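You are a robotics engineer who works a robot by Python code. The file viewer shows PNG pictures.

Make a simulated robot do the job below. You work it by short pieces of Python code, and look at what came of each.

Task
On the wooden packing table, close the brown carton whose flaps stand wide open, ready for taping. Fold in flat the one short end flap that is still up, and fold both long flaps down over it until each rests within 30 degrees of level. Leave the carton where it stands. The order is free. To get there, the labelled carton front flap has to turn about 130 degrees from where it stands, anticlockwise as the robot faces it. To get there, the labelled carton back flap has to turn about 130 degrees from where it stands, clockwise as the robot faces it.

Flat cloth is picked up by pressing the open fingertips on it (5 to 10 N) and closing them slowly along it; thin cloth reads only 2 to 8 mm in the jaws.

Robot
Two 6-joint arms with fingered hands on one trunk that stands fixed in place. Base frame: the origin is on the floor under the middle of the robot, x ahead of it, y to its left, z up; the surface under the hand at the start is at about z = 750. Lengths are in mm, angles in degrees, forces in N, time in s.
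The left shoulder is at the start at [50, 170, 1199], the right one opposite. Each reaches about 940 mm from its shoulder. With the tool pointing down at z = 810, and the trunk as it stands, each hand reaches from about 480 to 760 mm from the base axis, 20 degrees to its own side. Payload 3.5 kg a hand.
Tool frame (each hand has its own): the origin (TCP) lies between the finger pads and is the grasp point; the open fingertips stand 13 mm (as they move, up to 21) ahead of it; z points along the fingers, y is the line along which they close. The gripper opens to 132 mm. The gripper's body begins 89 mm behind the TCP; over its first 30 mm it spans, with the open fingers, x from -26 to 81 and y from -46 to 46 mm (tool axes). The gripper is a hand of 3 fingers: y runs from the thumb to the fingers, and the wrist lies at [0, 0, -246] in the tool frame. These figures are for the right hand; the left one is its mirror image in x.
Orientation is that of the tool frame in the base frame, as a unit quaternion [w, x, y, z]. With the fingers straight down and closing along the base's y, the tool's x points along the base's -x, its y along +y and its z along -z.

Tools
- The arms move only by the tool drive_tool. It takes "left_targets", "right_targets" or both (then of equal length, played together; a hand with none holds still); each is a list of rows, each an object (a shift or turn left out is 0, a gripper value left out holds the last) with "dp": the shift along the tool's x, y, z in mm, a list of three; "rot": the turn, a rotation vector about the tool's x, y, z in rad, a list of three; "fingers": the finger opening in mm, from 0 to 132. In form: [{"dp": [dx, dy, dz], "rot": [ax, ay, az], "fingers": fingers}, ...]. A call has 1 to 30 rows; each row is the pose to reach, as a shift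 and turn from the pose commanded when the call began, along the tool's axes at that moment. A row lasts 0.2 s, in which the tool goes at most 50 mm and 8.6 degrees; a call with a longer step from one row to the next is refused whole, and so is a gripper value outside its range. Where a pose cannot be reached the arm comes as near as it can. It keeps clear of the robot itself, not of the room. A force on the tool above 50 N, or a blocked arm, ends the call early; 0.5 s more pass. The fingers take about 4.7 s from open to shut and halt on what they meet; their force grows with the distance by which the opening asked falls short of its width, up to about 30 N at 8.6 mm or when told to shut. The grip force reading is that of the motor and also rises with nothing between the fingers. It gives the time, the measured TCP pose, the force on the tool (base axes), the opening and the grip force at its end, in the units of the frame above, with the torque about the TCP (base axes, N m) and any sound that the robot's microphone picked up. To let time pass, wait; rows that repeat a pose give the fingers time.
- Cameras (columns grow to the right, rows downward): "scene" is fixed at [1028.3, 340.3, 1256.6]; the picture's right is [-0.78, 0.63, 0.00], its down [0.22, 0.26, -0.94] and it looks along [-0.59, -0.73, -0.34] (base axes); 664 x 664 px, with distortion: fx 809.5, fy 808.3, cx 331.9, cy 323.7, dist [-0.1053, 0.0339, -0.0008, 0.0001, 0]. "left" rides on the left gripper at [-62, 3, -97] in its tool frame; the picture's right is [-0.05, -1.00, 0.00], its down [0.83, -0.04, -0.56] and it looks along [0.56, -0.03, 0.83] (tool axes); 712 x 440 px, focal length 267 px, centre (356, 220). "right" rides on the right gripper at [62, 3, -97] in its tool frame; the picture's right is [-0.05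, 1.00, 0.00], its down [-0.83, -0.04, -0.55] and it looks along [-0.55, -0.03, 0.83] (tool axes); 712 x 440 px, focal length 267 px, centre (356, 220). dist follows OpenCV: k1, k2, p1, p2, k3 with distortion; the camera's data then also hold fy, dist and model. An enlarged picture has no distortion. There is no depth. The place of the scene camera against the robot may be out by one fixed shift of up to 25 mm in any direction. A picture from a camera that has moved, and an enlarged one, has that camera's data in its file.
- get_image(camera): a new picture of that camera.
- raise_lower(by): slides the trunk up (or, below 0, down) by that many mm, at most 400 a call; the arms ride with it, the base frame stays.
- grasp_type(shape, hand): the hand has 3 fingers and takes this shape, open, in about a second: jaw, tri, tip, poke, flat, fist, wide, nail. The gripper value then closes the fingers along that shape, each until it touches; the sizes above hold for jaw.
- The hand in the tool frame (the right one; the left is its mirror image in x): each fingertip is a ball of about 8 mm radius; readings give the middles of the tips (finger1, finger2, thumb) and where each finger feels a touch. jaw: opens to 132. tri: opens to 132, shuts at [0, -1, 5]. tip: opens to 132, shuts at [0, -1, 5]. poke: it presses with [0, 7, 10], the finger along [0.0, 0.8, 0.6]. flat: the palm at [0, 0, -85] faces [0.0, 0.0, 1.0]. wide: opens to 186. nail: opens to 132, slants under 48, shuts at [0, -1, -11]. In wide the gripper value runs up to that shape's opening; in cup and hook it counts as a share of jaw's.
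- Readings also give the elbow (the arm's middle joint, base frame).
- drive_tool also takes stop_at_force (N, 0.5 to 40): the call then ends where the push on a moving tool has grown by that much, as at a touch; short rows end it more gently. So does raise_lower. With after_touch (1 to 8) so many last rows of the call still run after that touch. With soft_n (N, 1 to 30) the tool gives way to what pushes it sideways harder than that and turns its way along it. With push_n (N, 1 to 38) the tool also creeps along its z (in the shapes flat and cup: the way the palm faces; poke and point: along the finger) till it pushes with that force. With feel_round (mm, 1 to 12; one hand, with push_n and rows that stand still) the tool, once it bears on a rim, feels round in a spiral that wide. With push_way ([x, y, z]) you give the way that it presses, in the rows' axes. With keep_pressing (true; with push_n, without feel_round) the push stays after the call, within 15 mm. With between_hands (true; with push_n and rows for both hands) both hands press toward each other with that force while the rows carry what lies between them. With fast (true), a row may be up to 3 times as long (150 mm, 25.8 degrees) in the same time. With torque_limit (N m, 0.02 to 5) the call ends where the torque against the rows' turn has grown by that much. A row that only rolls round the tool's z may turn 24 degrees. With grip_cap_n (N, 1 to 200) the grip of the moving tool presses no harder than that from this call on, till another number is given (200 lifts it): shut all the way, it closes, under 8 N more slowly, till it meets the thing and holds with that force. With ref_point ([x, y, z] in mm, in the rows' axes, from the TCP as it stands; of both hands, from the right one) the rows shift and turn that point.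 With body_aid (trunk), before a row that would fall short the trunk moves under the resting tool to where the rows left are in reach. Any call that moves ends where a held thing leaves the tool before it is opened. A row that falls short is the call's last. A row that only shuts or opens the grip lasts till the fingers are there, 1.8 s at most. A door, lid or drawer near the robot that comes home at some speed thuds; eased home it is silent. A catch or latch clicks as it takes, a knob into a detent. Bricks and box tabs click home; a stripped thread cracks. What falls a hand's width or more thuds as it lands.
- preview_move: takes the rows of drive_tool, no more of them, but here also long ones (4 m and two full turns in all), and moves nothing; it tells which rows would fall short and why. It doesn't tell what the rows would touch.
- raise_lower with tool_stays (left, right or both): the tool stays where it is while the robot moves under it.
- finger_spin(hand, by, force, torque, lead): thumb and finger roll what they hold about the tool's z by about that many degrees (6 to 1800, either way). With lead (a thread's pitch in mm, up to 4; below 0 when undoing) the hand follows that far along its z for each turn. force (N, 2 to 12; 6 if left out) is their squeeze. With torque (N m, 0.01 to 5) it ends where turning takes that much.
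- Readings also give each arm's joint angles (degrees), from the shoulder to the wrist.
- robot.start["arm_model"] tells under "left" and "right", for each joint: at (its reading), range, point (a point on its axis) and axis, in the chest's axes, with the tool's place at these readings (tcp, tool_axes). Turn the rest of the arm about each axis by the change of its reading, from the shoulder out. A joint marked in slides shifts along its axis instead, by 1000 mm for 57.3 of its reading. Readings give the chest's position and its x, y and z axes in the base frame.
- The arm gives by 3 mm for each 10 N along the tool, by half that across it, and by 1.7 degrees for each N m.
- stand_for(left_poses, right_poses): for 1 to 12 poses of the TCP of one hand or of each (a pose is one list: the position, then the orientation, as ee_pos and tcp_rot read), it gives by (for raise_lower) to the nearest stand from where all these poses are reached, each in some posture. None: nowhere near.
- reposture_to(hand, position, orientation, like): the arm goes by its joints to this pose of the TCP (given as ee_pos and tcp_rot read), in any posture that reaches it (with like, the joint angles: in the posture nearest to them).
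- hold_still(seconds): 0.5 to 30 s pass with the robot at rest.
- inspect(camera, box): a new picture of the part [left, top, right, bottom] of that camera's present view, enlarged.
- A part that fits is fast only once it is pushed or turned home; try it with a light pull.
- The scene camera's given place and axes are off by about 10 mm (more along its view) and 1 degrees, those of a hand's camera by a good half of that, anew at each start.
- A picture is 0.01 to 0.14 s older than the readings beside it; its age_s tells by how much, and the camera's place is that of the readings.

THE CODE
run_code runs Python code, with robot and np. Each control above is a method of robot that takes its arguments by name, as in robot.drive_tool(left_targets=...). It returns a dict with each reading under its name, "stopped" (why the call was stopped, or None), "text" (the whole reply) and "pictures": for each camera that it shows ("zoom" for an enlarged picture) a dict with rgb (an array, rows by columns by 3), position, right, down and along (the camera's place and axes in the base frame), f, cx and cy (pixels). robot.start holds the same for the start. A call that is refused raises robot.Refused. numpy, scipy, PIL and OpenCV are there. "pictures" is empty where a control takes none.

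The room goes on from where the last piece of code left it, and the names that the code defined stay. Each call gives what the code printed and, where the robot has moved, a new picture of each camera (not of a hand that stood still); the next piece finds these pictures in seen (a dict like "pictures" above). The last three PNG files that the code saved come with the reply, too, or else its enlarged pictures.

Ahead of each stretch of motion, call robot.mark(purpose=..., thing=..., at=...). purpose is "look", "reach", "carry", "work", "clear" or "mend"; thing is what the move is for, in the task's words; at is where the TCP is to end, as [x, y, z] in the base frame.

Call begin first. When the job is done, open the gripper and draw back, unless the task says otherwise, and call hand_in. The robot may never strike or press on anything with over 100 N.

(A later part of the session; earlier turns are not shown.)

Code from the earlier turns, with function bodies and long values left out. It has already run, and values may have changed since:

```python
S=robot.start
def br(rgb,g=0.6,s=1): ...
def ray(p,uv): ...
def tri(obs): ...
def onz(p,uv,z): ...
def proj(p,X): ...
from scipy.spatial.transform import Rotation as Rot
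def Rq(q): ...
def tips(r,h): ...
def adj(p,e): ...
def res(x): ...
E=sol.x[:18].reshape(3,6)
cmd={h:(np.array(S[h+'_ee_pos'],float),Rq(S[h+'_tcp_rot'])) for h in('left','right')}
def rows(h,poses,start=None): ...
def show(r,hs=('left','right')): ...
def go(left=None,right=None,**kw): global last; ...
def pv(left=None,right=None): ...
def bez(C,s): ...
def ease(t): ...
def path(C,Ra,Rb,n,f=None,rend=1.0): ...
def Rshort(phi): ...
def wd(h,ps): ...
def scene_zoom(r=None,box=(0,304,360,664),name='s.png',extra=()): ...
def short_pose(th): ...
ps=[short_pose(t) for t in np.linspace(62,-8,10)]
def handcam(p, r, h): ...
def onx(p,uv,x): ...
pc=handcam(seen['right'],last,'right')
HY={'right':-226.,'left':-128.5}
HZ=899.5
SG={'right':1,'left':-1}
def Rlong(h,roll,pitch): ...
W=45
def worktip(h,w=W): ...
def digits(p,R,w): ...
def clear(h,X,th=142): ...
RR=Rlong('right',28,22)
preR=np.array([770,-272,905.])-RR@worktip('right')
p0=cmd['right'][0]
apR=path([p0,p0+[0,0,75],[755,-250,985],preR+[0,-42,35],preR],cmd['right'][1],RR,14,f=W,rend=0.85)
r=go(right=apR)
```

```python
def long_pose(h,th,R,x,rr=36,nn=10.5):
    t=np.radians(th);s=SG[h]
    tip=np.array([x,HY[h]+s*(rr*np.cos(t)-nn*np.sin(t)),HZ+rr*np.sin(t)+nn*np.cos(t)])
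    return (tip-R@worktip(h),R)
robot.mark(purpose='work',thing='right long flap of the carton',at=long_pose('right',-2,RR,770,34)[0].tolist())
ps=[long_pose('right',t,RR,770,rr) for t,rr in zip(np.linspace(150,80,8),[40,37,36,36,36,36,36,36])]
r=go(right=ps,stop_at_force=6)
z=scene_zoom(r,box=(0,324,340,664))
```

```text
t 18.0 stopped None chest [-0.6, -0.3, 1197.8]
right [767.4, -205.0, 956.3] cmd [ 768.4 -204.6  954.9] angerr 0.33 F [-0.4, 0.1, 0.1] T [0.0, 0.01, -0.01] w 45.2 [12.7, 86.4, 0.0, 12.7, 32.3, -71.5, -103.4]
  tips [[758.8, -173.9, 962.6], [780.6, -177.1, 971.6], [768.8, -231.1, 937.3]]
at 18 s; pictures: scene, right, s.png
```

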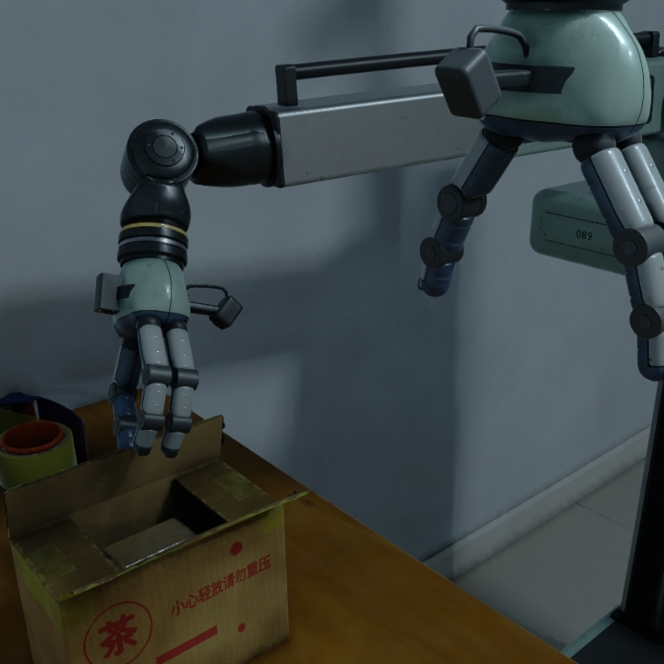

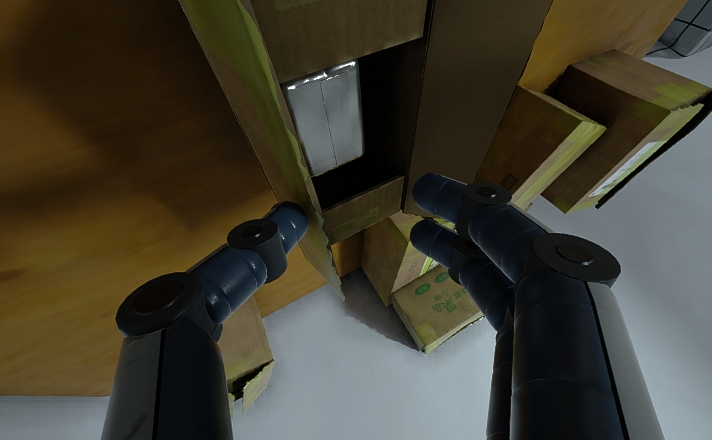

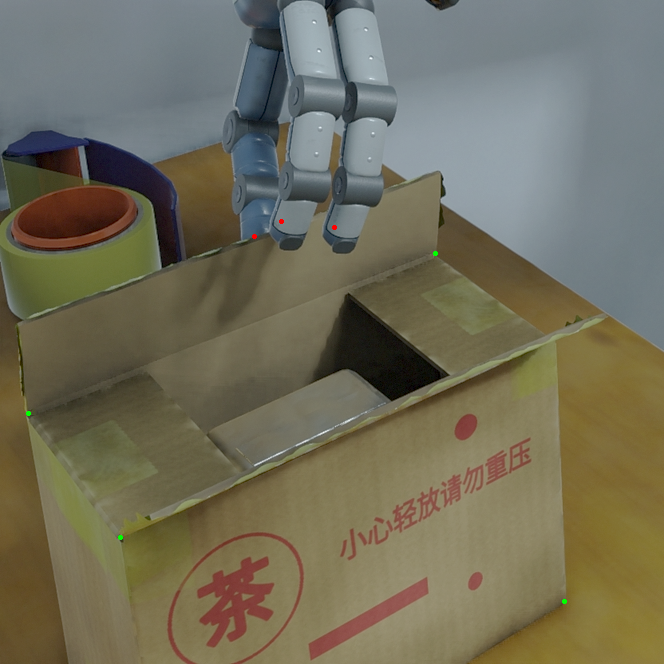

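```python
ps=[long_pose('right',t,RR,770,36) for t in np.linspace(70,-3,9)]
r=go(right=ps,stop_at_force=6)
z=scene_zoom(r,box=(0,324,340,664))
```

```text
t 21.2 stopped stopped in row 9 (right hand): the force on the tool changed by as much as was asked; the commanded pose now lies on the row's line, as far along as the tool got chest [-0.7, -0.2, 1197.7]
right [768.2, -164.6, 929.1] cmd [ 768.2 -164.6  929.1] angerr 0.0 F [-0.8, 1.2, 1.6] T [-0.02, 0.03, -0.02] w 45.8 [9.2, 84.1, 0.0, 12.5, 31.8, -67.7, -101.5]
  tips [[759.5, -133.5, 935.4], [781.4, -136.6, 944.4], [769.6, -190.0, 909.9]]
right_touch [None, None, [5.6, -34.2, 14.6]]
at 21 s; pictures: scene, right, s.png
```

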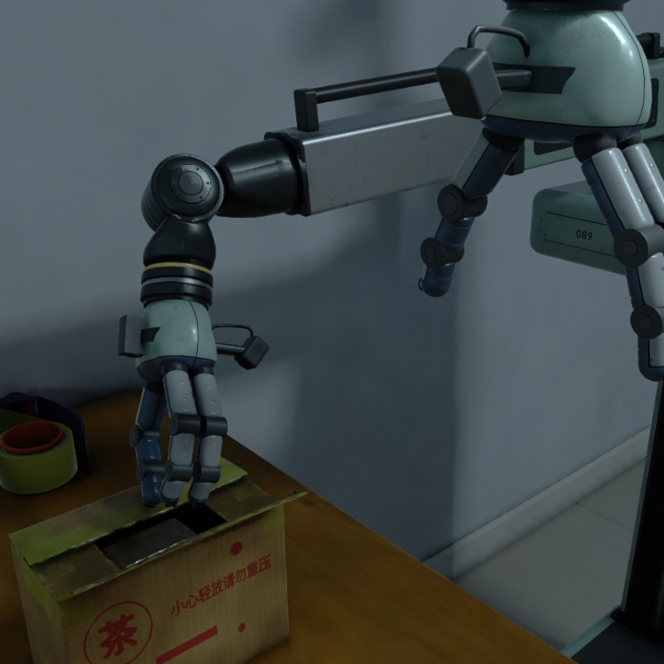

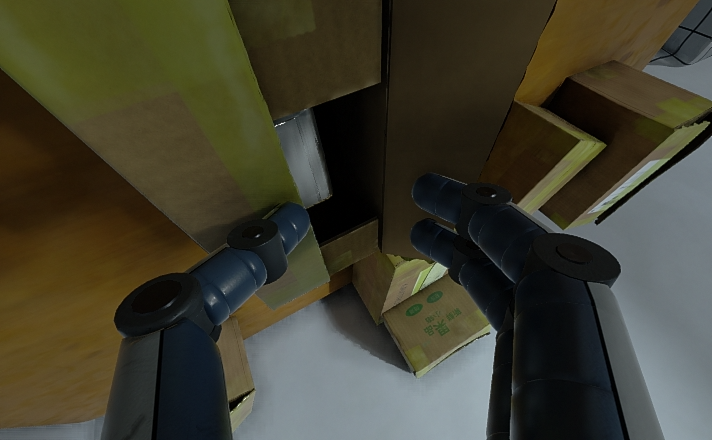

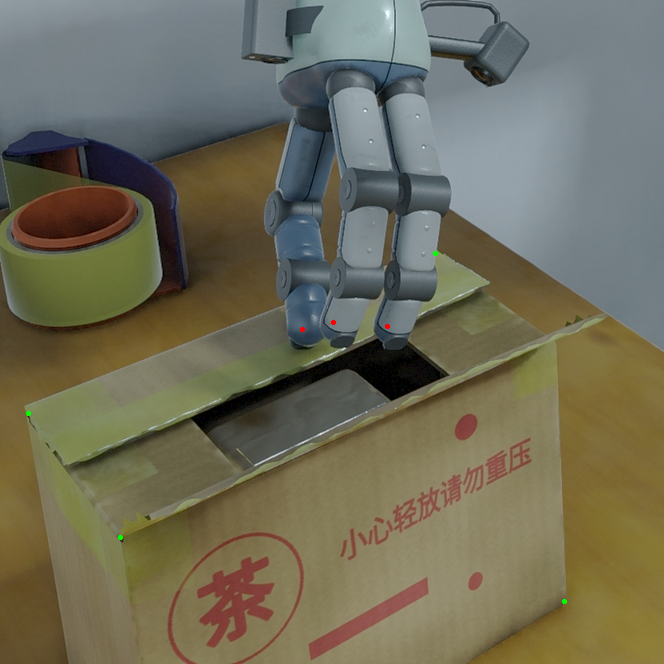

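```python
RL=Rlong('left',35,20)
preL=np.array([762,-84,905.])-RL@worktip('left')
p0=cmd['left'][0]
apL=path([p0,[705,20,1040],preL+[-18,55,45],preL],cmd['left'][1],RL,18,f=W,rend=0.85)
pr=cmd['right'][0];endR=np.array([680,-320,1020.])
clR=path([pr,pr+[-5,-10,70],endR],cmd['right'][1],cmd['right'][1],14,f=132)
clR[0]=clR[0][:2];clR[1]=clR[1][:2];clR+= [clR[-1]]*4
for i,q in enumerate(apL):
    w=np.clip(132-(i)*5.5,W,132);X=digits(q[0],q[1],w);print(q[0].round(),round(clear('left',X),1),clR[i][0].round(),round(clear('left',digits(clR[i][0],clR[i][1],np.clip(45+(i-1)*5.5,45,132))),1))
print(wd('left',apL),wd('left',[long_pose('left',t,RL,762) for t in(140,90,45,0)]))
pv(left=apL,right=clR)
```

```text
[ 679.   99. 1131.] 216.4 [ 768. -165.  931.] 23.5
[ 681.   93. 1124.] 209.9 [ 767. -166.  937.] 28.6
[ 684.   83. 1113.] 199.1 [ 766. -169.  945.] 36.3
[ 689.   71. 1099.] 184.7 [ 763. -174.  955.] 46.8
[ 694.   56. 1083.] 167.6 [ 759. -182.  966.] 59.8
[ 701.   40. 1066.] 148.8 [ 752. -193.  977.] 74.9
[ 708.   23. 1047.] 129.1 [ 744. -208.  987.] 91.8
[ 715.    5. 1029.] 109.3 [ 733. -227.  996.] 109.6
[ 723.  -13. 1012.] 90.3 [ 722. -247. 1004.] 127.6
[730. -30. 995.] 72.8 [ 710. -268. 1010.] 144.9
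[737. -46. 980.] 57.7 [ 699. -288. 1014.] 160.3
[743. -61. 966.] 45.9 [ 689. -304. 1018.] 172.8
[748. -74. 954.] 35.6 [ 682. -316. 1019.] 181.2
[753. -85. 944.] 24.3 [ 680. -320. 1020.] 183.8
[756. -95. 936.] 18.0 [ 680. -320. 1020.] 183.1
[ 759. -101.  931.] 13.9 [ 680. -320. 1020.] 182.5
[ 760. -106.  927.] 11.9 [ 680. -320. 1020.] 181.9
[ 761. -107.  926.] 11.9 [ 680. -320. 1020.] 181.4
[657. 654. 650. 646. 641. 636. 632. 629. 628. 627. 628. 630. 633. 637.
 641. 645. 648. 649.] [650. 654. 663. 671.]
every row is in reach
left fingertips at the last pose, as now bent (base frame): [[773.0, -47.0, 884.0], [751.0, -51.0, 877.0], [762.0, -171.0, 967.0]]
right fingertips at the last pose, as now bent (base frame): [[670.0, -289.0, 1026.0], [692.0, -292.0, 1035.0], [681.0, -345.0, 1002.0]]
at 21 s; pictures: scene
```

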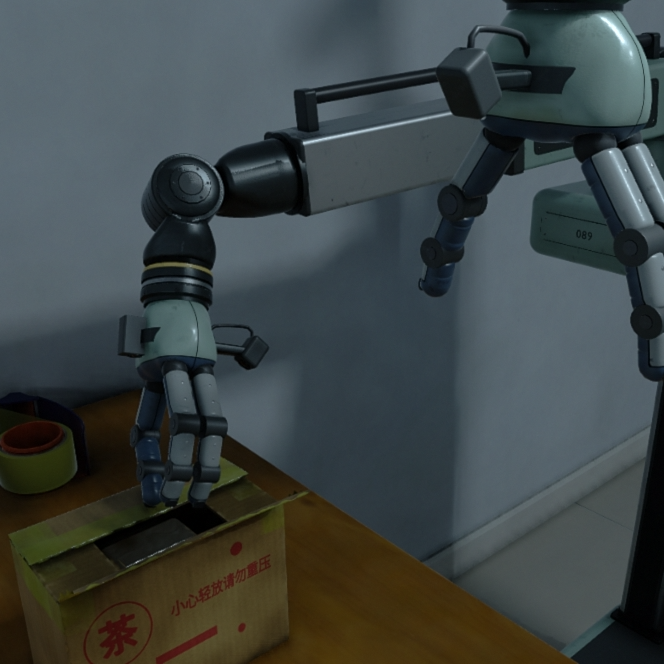

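```python
robot.mark(purpose='reach',thing='left long flap of the carton',at=preL.tolist())
r=go(left=apL,right=clR)
z=scene_zoom(r,box=(0,324,340,664))
```

```text
t 25.9 stopped None chest [-0.7, -0.6, 1197.8]
left [760.0, -106.6, 925.9] cmd [ 760.5 -107.1  926.1] angerr 0.15 F [-0.5, 0.3, -0.3] T [0.02, 0.03, -0.01] w 45.5 [-12.9, 82.8, 0.0, 13.0, 32.4, -56.8, 97.4]
  tips [[773.2, -82.5, 907.7], [750.2, -86.6, 901.6], [760.6, -134.8, 941.4]]
right [680.4, -319.9, 1019.8] cmd [ 680. -320. 1020.] angerr 0.19 F [1.0, -0.3, -0.3] T [-0.01, -0.02, 0.03] w 130.1 [25.6, 92.4, 0.0, 10.2, 33.8, -83.6, -111.0]
  tips [[671.6, -250.5, 1045.6], [693.8, -254.6, 1055.1], [681.8, -383.4, 980.7]]
at 26 s; pictures: scene, right, left, s.png
```

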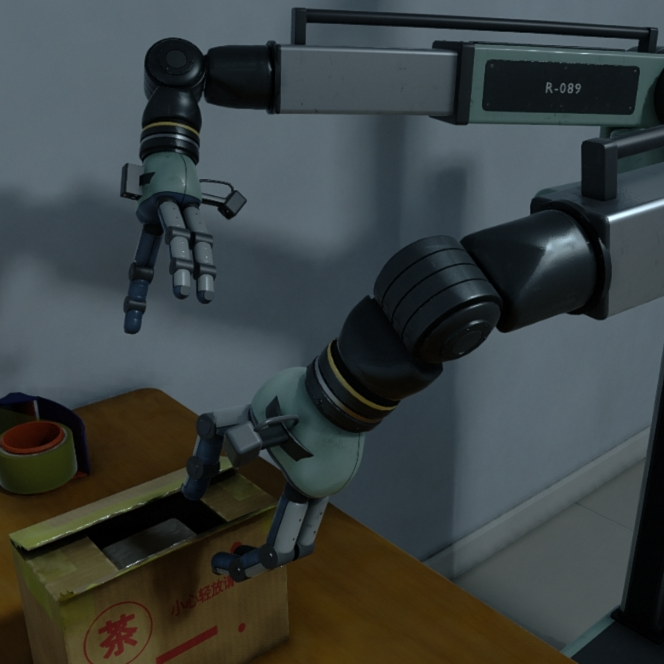

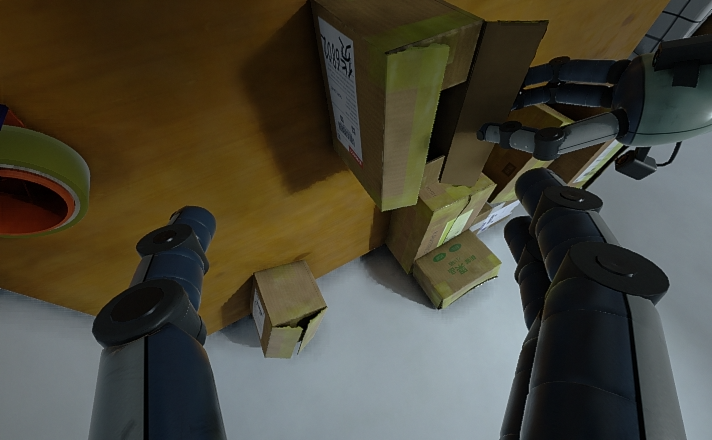

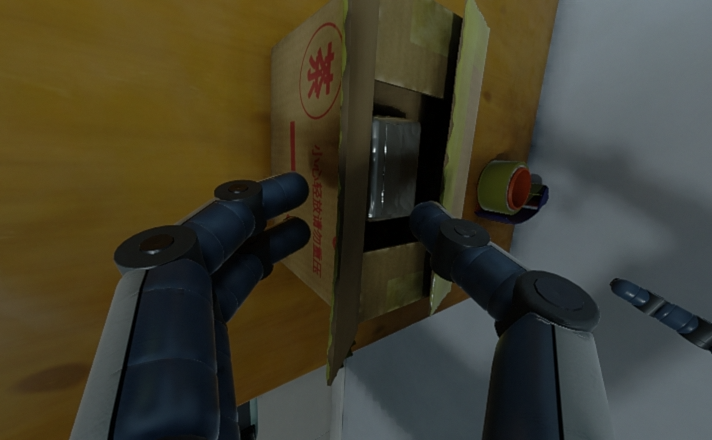

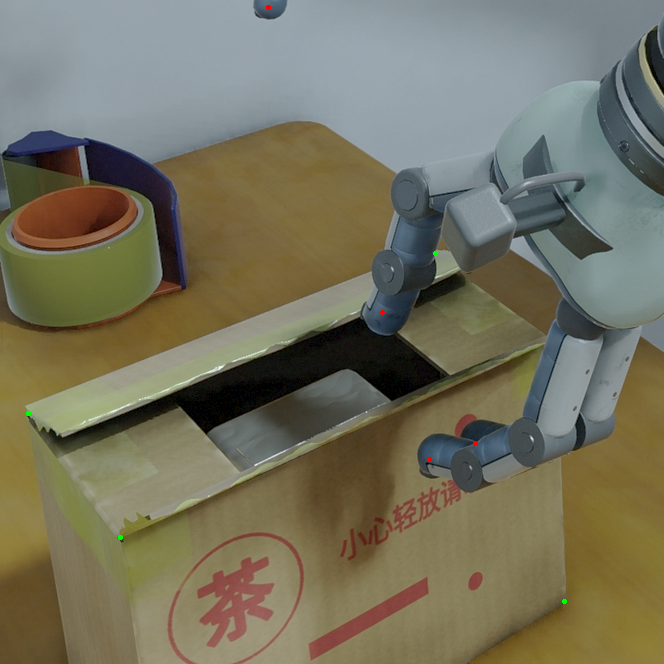

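```python
def flap_pts(h,x,angs,L=49): return [np.array([x,HY[h]+SG[h]*L*np.cos(np.radians(a)),899+L*np.sin(np.radians(a))]) for a in angs]
za=scene_zoom(None,box=(0,500,110,610),name='a.png',extra=flap_pts('right',875,[0,10,20,30]))
zb=robot.inspect(camera='right',box=[350,0,560,130])['pictures']['zoom'];br(zb['rgb']).save('b.png')
pc=seen['right']
a,b,c=[onx(pc,uv,680) for uv in[(386,54),(449,45),(483,22)]];print(a,b,c,np.degrees(np.arctan2(*(b-a)[[2,1]])),np.degrees(np.arctan2(*(c-a)[[2,1]])))
```

```text
[ 680.         -230.22855758  904.56694222] [ 680.         -184.24237941  920.28229714] [ 680.         -135.41095852  904.64236643] 18.86739277430594 0.0455768525871892
at 26 s; pictures: a.png, b.png
```

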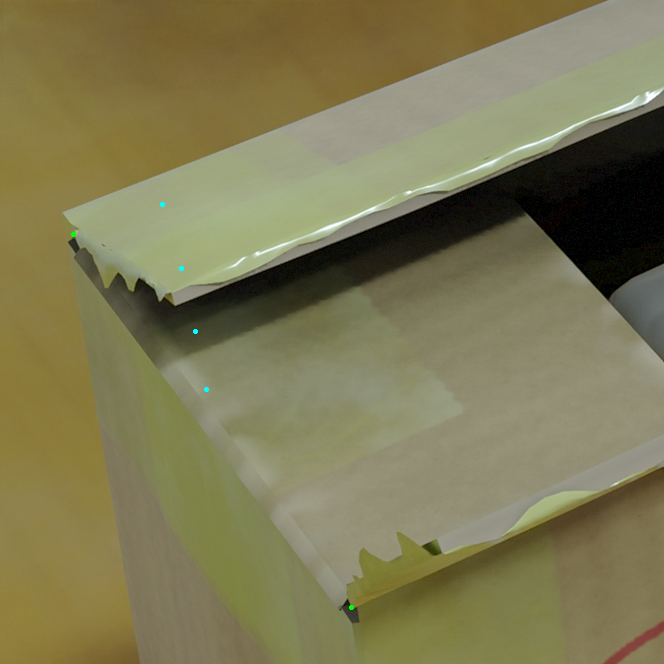

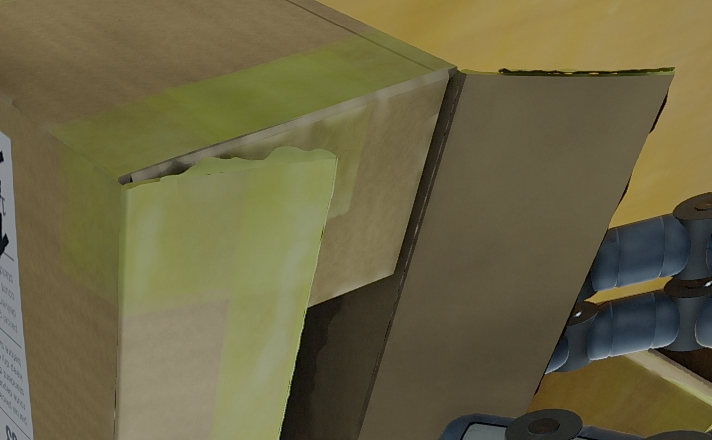

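```python
off=12*RL[:,0]
def nnL(t):
    n=np.array([0,np.sin(np.radians(t)),np.cos(np.radians(t))]);return 10.5+abs(off@n)
ths=list(np.linspace(149,9,15))+[2,-2.5]
ps=[long_pose('left',t,RL,762,np.interp(t,[0,50,135,149],[32,35,35,38]),nnL(t)) for t in ths]
robot.mark(purpose='work',thing='left long flap of the carton',at=ps[-1][0].tolist())
r=go(left=ps,stop_at_force=7)
z=scene_zoom(r,box=(0,324,340,664))
br(robot.inspect(camera='right',box=[280,0,640,222])['pictures']['zoom']['rgb']).save('b.png')
```

```text
t 30.4 stopped None chest [-0.8, -0.6, 1197.8]
left [760.2, -183.3, 933.4] cmd [ 760.5 -184.1  932.9] angerr 0.15 F [-0.5, 0.7, 0.2] T [0.03, 0.01, 0.03] w 45.6 [-19.4, 83.7, 0.0, 14.2, 29.0, -54.3, 104.7]
  tips [[773.4, -159.2, 915.2], [750.4, -163.3, 909.1], [760.8, -211.5, 948.9]]
left_touch [None, [15.8, 30.2, 14.7], None]
at 30 s; pictures: scene, left, s.png, b.png
```

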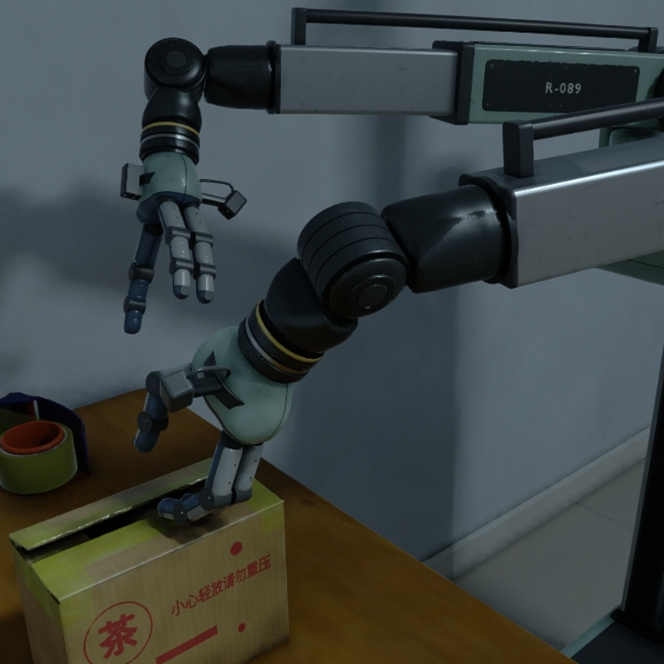

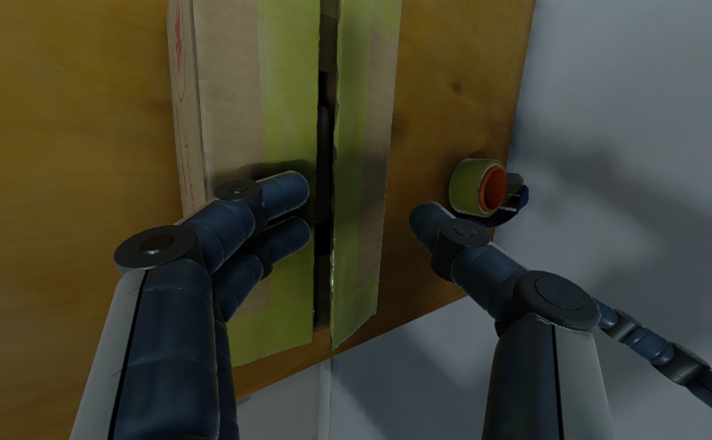

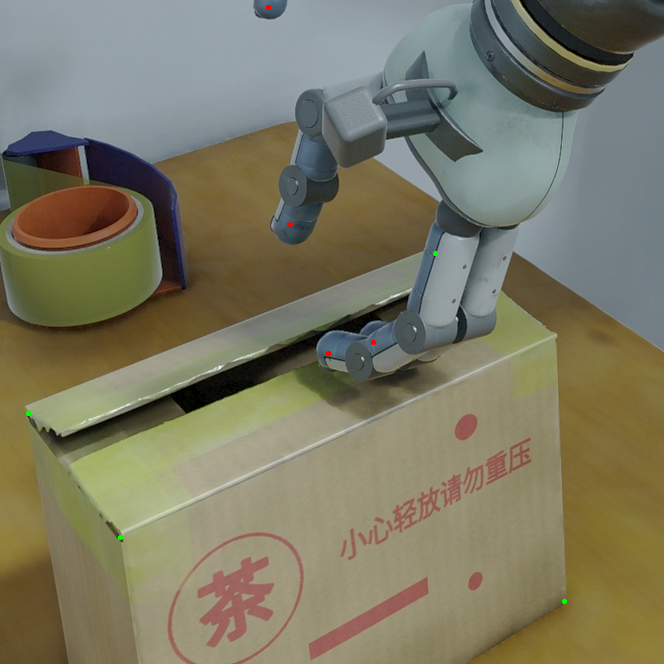

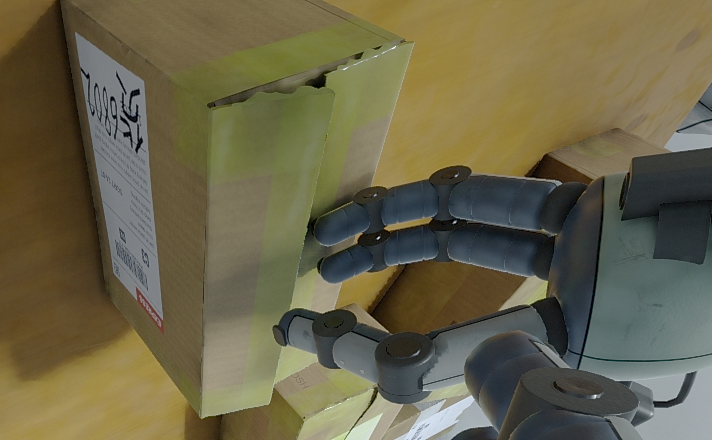

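```python
pl=cmd['left'][0];endL=np.array([690,-50,1040.])
cl=path([pl,pl+[-5,10,75],endL],RL,RL,16,f=132)
cl[0]=cl[0][:2];cl[1]=cl[1][:2]
robot.mark(purpose='clear',thing='left long flap of the carton',at=endL.tolist())
r=go(left=cl)
z=scene_zoom(None,box=(0,324,340,664))
za=scene_zoom(None,box=(0,500,110,610),name='a.png',extra=flap_pts('right',875,[0,10,20,30]))
zb=robot.inspect(camera='right',box=[350,0,560,130])['pictures']['zoom'];br(zb['rgb']).save('b.png')
```

```text
t 34.0 stopped None chest [-0.8, -0.5, 1197.8]
left [690.3, -49.8, 1039.6] cmd [ 690.  -50. 1040.] angerr 0.32 F [0.6, 0.3, -0.7] T [0.01, -0.02, -0.01] w 131.5 [-8.7, 93.3, 0.0, 8.2, 31.4, -68.1, 99.7]
  tips [[703.4, 10.4, 996.6], [681.2, 5.5, 990.4], [691.7, -113.6, 1079.2]]
at 34 s; pictures: scene, left, s.png, a.png, b.png
```

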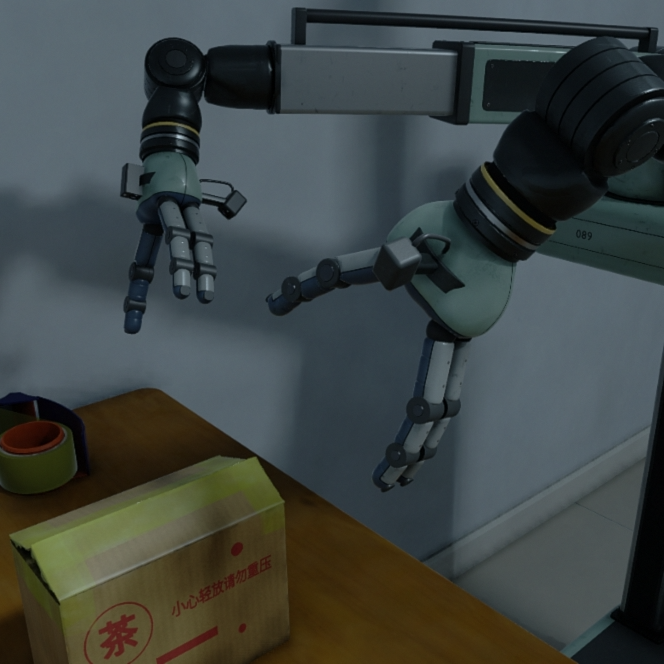

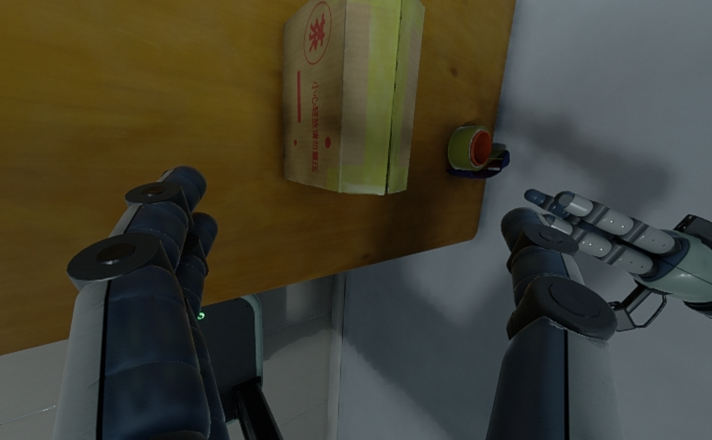

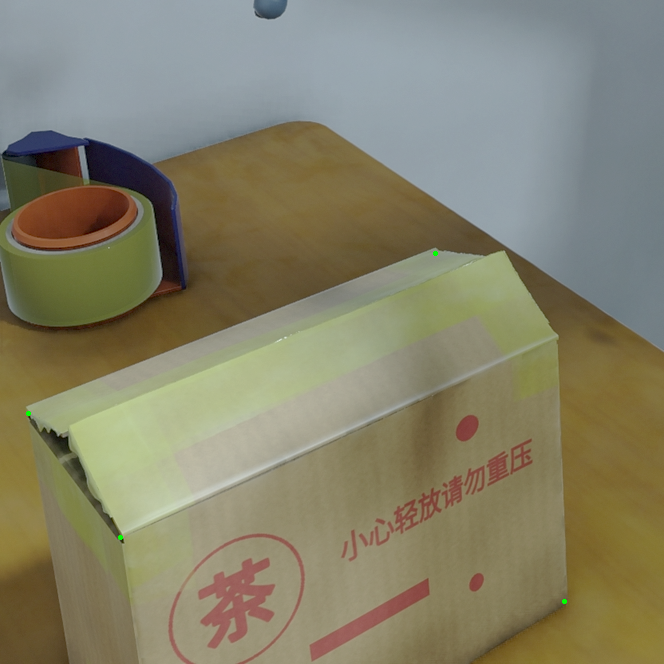

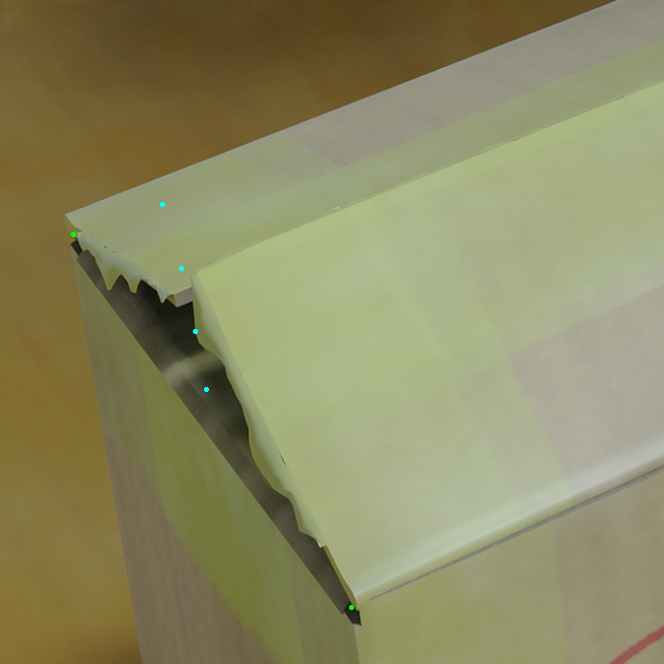

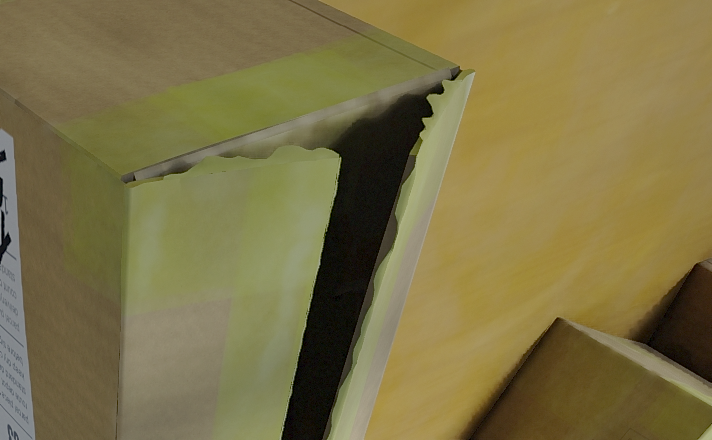

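```python
def ang(p,u0,u1,x):
    a,b=onx(p,u0,x),onx(p,u1,x);d=b-a;return round(np.degrees(np.arctan2(d[2],abs(d[1]))),1),round(np.linalg.norm(d),1),a.round(1),b.round(1)
for x in(873,875,877):
    print(x,'far  L',ang(za,(356,597),(197,270),x),'R',ang(za,(66,214),(172,294),x),'rim',ang(za,(361,625),(74,256),x)[:2])
print('near L',ang(z,(557,333),(503,251),680))
print('rightcam L',ang(zb,(476,73),(436,118),681),'R',ang(zb,(130,188),(340,156),681),'rim',ang(zb,(122,178),(459,66),680)[:2])
zc=scene_zoom(None,box=(200,430,300,530),name='c.png',extra=flap_pts('left',680,[0,10,20,30]))
zd=robot.inspect(camera='left',box=[300,130,440,217])['pictures']['zoom'];br(zd['rgb']).save('d.png')
```

```text
873 far  L (np.float64(26.4), np.float64(50.2), array([ 873. , -135.2,  892.2]), array([ 873. , -180.2,  914.6])) R (np.float64(15.2), np.float64(46.4), array([ 873. , -237.6,  891.6]), array([ 873. , -192.9,  903.7])) rim (np.float64(-1.8), np.float64(102.3))
875 far  L (np.float64(26.4), np.float64(49.5), array([ 875. , -128.7,  897.5]), array([ 875. , -173. ,  919.5])) R (np.float64(15.2), np.float64(45.7), array([ 875. , -229.7,  896.8]), array([ 875. , -185.5,  908.8])) rim (np.float64(-1.8), np.float64(100.9))
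877 far  L (np.float64(26.4), np.float64(48.8), array([ 877. , -122.1,  902.7]), array([ 877. , -165.8,  924.5])) R (np.float64(15.2), np.float64(45.1), array([ 877. , -221.7,  902.1]), array([ 877. , -178.2,  913.9])) rim (np.float64(-1.8), np.float64(99.5))
near L (np.float64(30.0), np.float64(46.2), array([ 680. , -127.3,  902.7]), array([ 680. , -167.4,  925.8]))
rightcam L (np.float64(27.1), np.float64(28.3), array([ 681. , -127.6,  905.8]), array([ 681. , -152.8,  918.7])) R (np.float64(17.8), np.float64(48.4), array([ 681. , -228.8,  905.7]), array([ 681. , -182.7,  920.5])) rim (np.float64(-0.3), np.float64(98.8))
at 34 s; pictures: c.png, d.png
```

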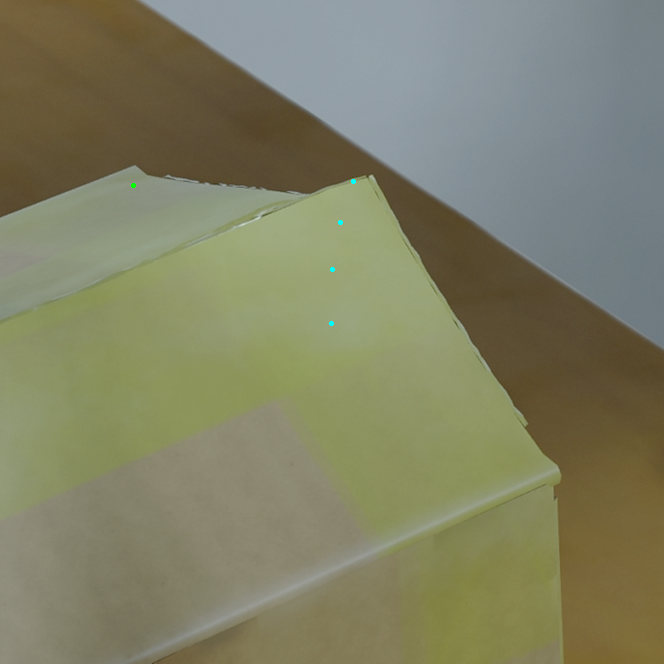

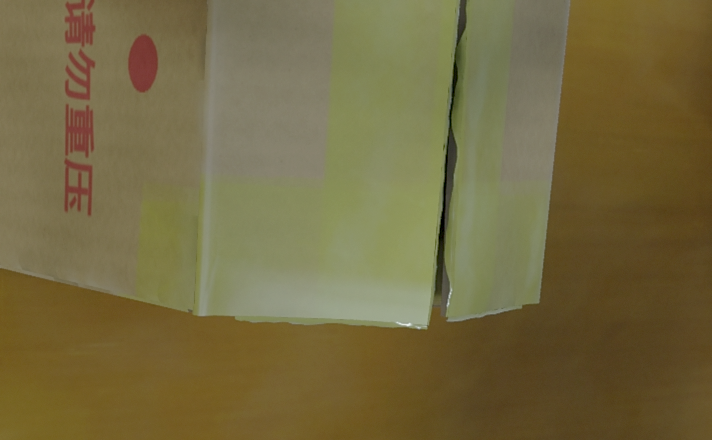

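```python
W2=60
def lp(t,rr=33):
    p,R=long_pose('left',t,RL,772,rr,nnL(t));return (p+R@worktip('left')-R@worktip('left',W2),R)
p0=cmd['left'][0];q=lp(36)[0]
robot.mark(purpose='reach',thing='left long flap of the carton',at=q.tolist())
print(wd('left',[lp(0)]))
r=go(left=path([p0,q+[-8,25,45],q],RL,RL,13,f=W2))
ps=[lp(t) for t in(28,20,12,5,0,-3,-6,-8,-10)]
robot.mark(purpose='work',thing='left long flap of the carton',at=ps[-1][0].tolist())
r=go(left=ps,stop_at_force=12)
za=scene_zoom(None,box=(0,500,110,610),name='a.png')
```

```text
[681.]
t 37.1 stopped None chest [-0.7, -0.7, 1197.8]
left [771.6, -175.1, 956.9] cmd [ 770.5 -175.8  956.1] angerr 0.25 F [-0.5, 0.6, 0.4] T [-0.01, -0.01, -0.01] w 60.1 [-18.4, 85.7, 0.0, 14.5, 29.1, -56.7, 104.8]
  tips [[784.0, -144.0, 935.3], [762.6, -148.5, 928.0], [773.1, -208.9, 975.9]]
t 39.5 stopped None chest [-1.2, -0.3, 1197.9]
left [770.0, -191.5, 936.9] cmd [ 770.5 -192.5  932.4] angerr 0.41 F [0.4, 2.0, 5.1] T [0.23, 0.03, -0.04] w 58.6 [-19.7, 84.0, 0.0, 14.9, 28.7, -54.6, 105.3]
  tips [[782.5, -160.3, 915.5], [760.9, -167.6, 910.1], [771.4, -225.5, 955.7]]
left_touch [None, [16.3, 36.2, 13.9], None]
at 40 s; pictures: scene, left, a.png
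```

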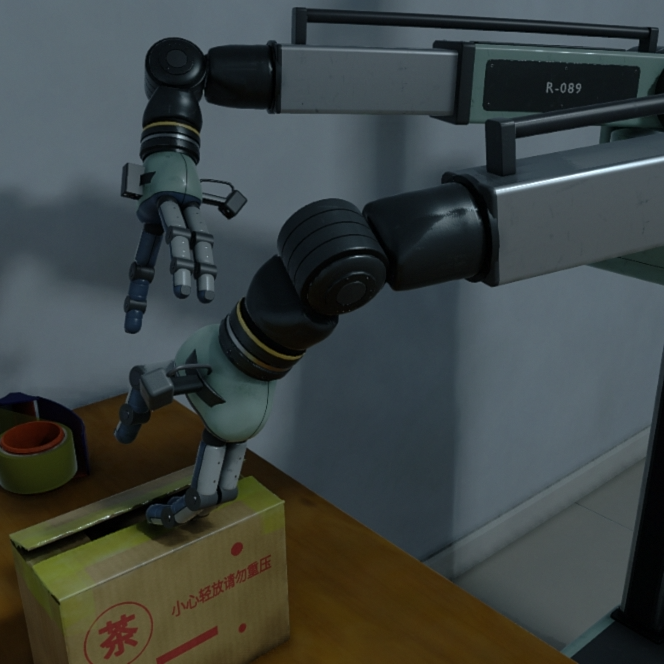

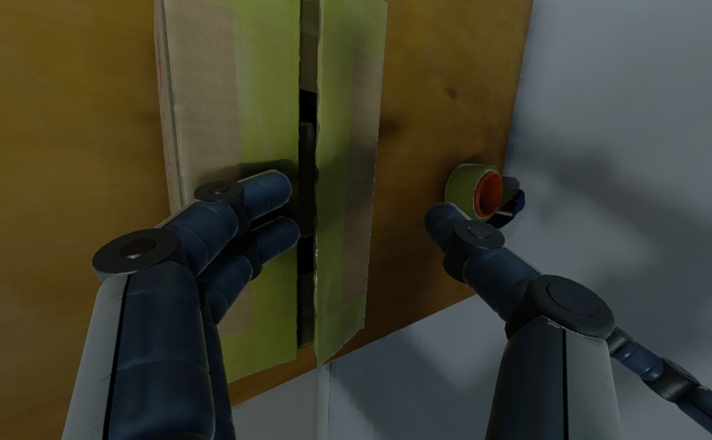

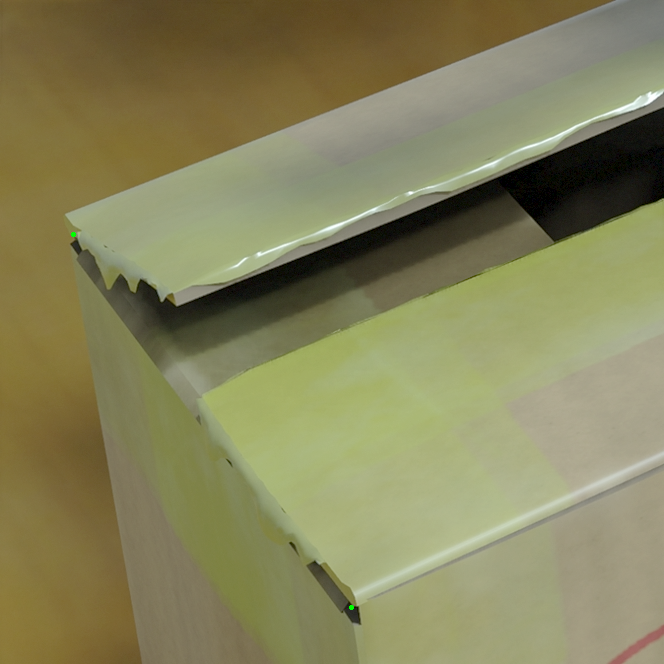

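```python
print(ang(za,(356,597),(203,396),875))
p=cmd['left'][0]
r=go(left=[(p+[0,0,-1.5],RL),(p+[0,0,-3.2],RL)])
r=robot.hold_still(seconds=3);show(r,['left'])
za=scene_zoom(None,box=(0,500,110,610),name='a0.png')
ps=[lp(t) for t in(-10,-4,1,6,11,16,21,26,31,37)]
ps.append((ps[-1][0]+[0,2,6],RL))
robot.mark(purpose='clear',thing='left long flap of the carton',at=ps[-1][0].tolist())
r=go(left=ps)
za=scene_zoom(None,box=(0,500,110,610),name='a.png')
```

```text
(np.float64(-0.6), np.float64(50.2), array([ 875. , -128.7,  897.5]), array([ 875. , -178.9,  896.9]))
t 40.6 stopped None chest [-1.0, 1.0, 1198.8]
left [770.5, -191.8, 935.4] cmd [ 770.5 -192.5  929.2] angerr 0.37 F [1.5, 3.2, 11.2] T [0.3, 0.06, -0.05] w 58.4 [-19.8, 83.9, 0.0, 14.9, 28.6, -54.5, 105.2]
  tips [[783.0, -160.5, 914.0], [761.5, -167.9, 908.6], [771.9, -225.8, 954.2]]
left_touch [None, [15.6, 34.5, 13.5], None]
t 43.6 stopped None chest [-1.3, 0.8, 1198.7]
left [769.8, -193.2, 937.5] cmd [ 770.5 -192.5  929.2] angerr 0.27 F [0.3, 0.0, 15.3] T [0.3, 0.09, -0.03] w 59.3 [-19.9, 84.0, 0.0, 14.9, 28.6, -54.5, 105.4]
  tips [[782.1, -161.9, 916.1], [760.6, -167.9, 909.6], [771.4, -227.1, 956.3]]
left_touch [None, [15.6, 36.4, 13.7], None]
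t 46.1 stopped None chest [0.5, 0.3, 1197.7]
left [769.0, -174.2, 962.6] cmd [ 770.5 -173.3  962.4] angerr 0.24 F [-0.5, -0.6, 0.2] T [0.01, -0.02, -0.01] w 60.1 [-18.3, 86.2, 0.0, 14.4, 29.0, -57.2, 105.0]
  tips [[781.4, -143.0, 941.1], [759.3, -147.7, 932.4], [770.5, -208.1, 981.5]]
at 46 s; pictures: scene, left, a0.png, a.png
```

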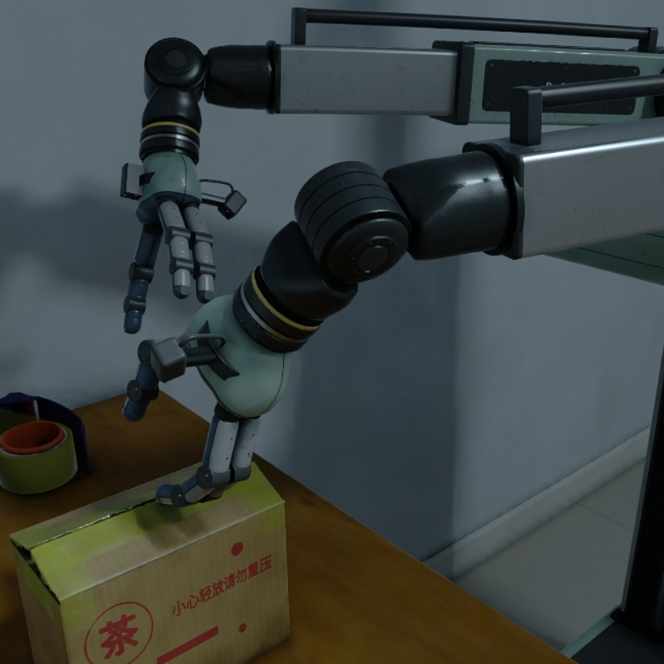

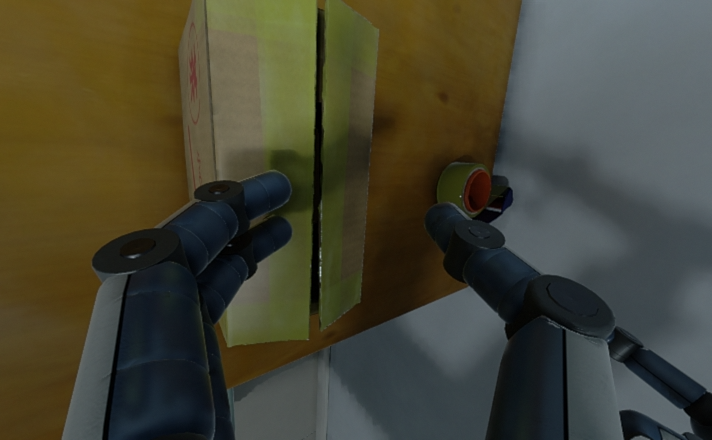

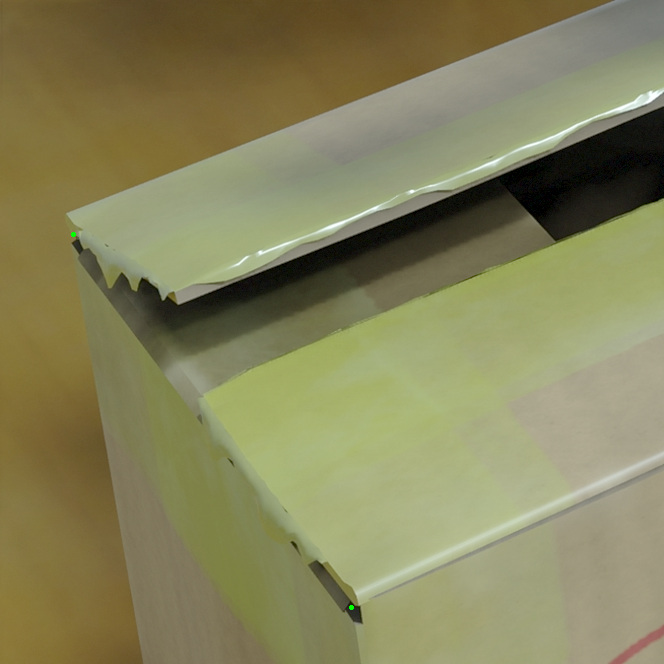

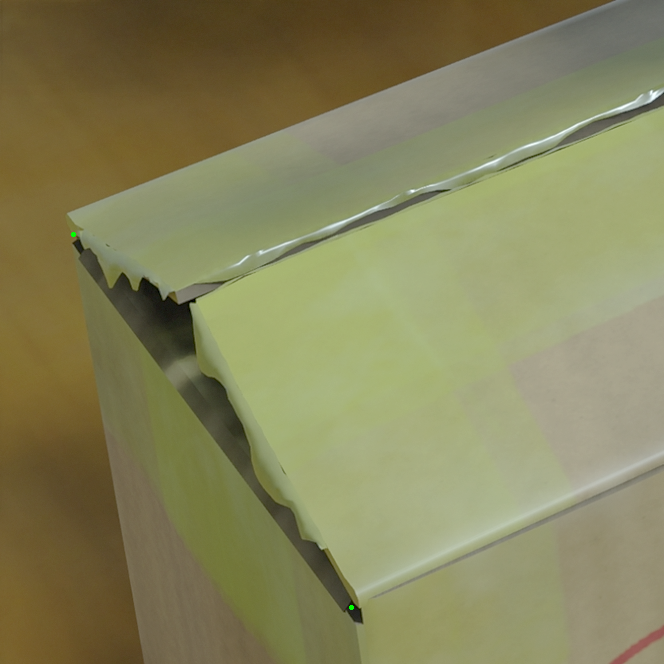

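```python
print('before',ang(za,(358,597),(196,299),875)[:2])
pl=cmd['left'][0];endL=np.array([700,-60,1040.])
robot.mark(purpose='clear',thing='left long flap of the carton',at=endL.tolist())
cl=path([pl,pl+[-10,25,55],endL],RL,RL,14,f=132);cl[0]=cl[0][:2]
r=go(left=cl)
z=scene_zoom(None,box=(0,324,340,664))
za=scene_zoom(None,box=(0,500,110,610),name='a.png')
zb=robot.inspect(camera='right',box=[350,0,560,130])['pictures']['zoom'];br(zb['rgb'],0.45).save('b.png')
```

```text
before (np.float64(18.5), np.float64(50.0))
t 49.3 stopped None chest [0.4, 0.5, 1197.7]
left [699.2, -60.5, 1040.9] cmd [ 700.  -60. 1040.] angerr 0.19 F [-1.1, -0.6, -0.8] T [-0.03, -0.01, -0.01] w 130.7 [-9.6, 93.3, 0.0, 8.9, 31.1, -67.6, 100.5]
  tips [[712.4, -1.4, 998.8], [690.4, -4.3, 990.4], [701.2, -124.5, 1080.7]]
at 49 s; pictures: scene, left, s.png, a.png, b.png
```

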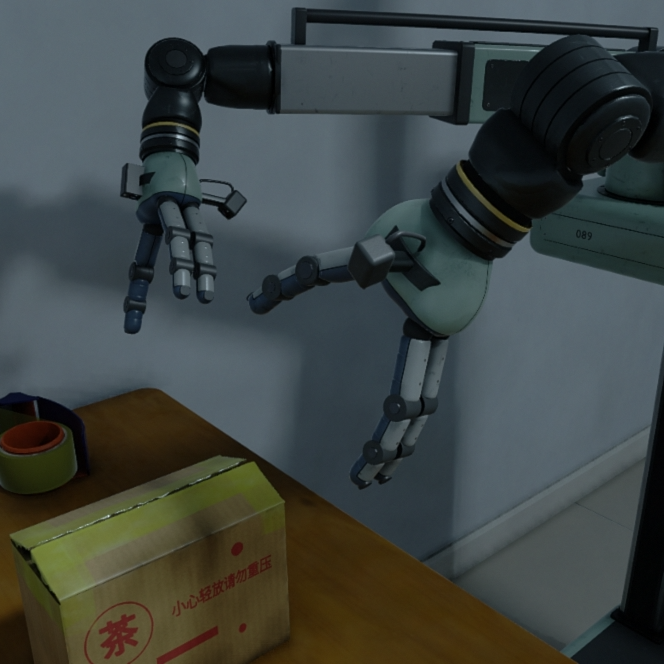

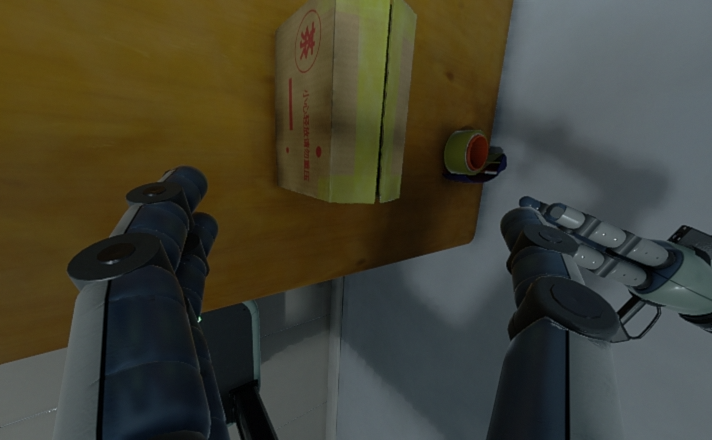

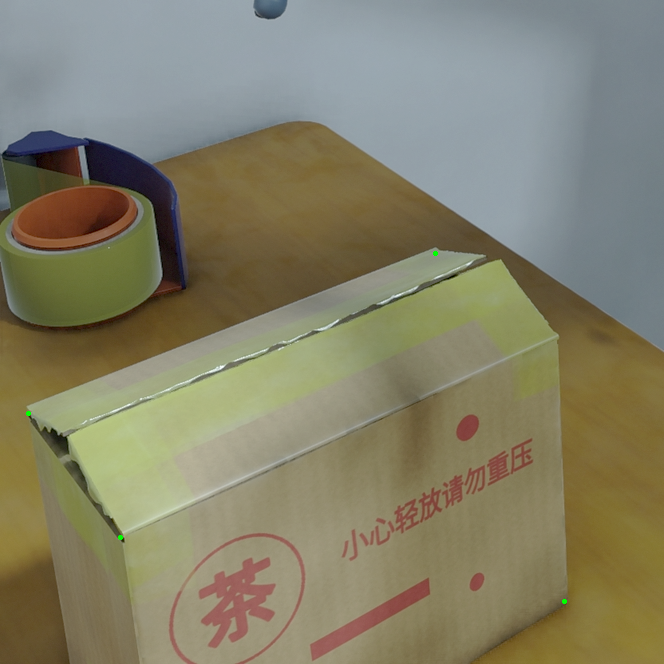

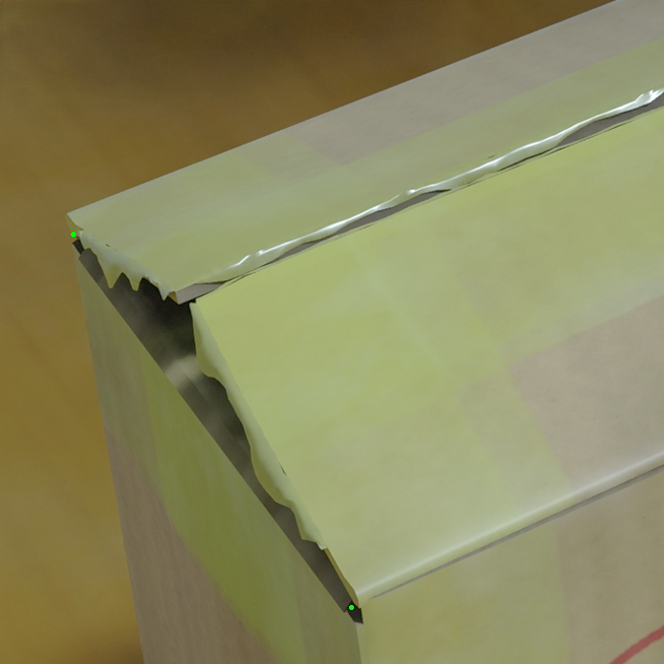

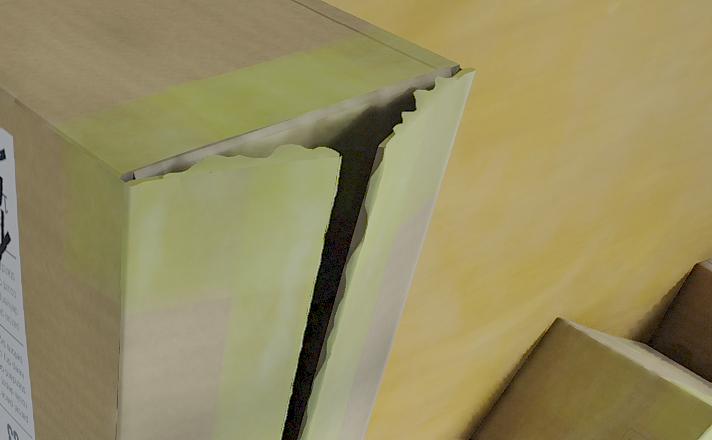

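```python
print('far',ang(za,(358,597),(196,299),875)[:2],ang(za,(68,214),(173,293),875)[:2])
print('near scene',ang(z,(558,333),(500,260),680)[:2])
print('near rightcam',ang(zb,(476,71),(386,146),681)[:2],ang(zb,(130,187),(341,155),681)[:2])
```

```text
far (np.float64(18.5), np.float64(50.0)) (np.float64(15.2), np.float64(45.2))
near scene (np.float64(21.2), np.float64(46.7))
near rightcam (np.float64(21.7), np.float64(48.1)) (np.float64(17.9), np.float64(48.7))
at 49 s; pictures: none, as the robot has not moved
```

Request:
hand_in()

```text
Handed in.
```

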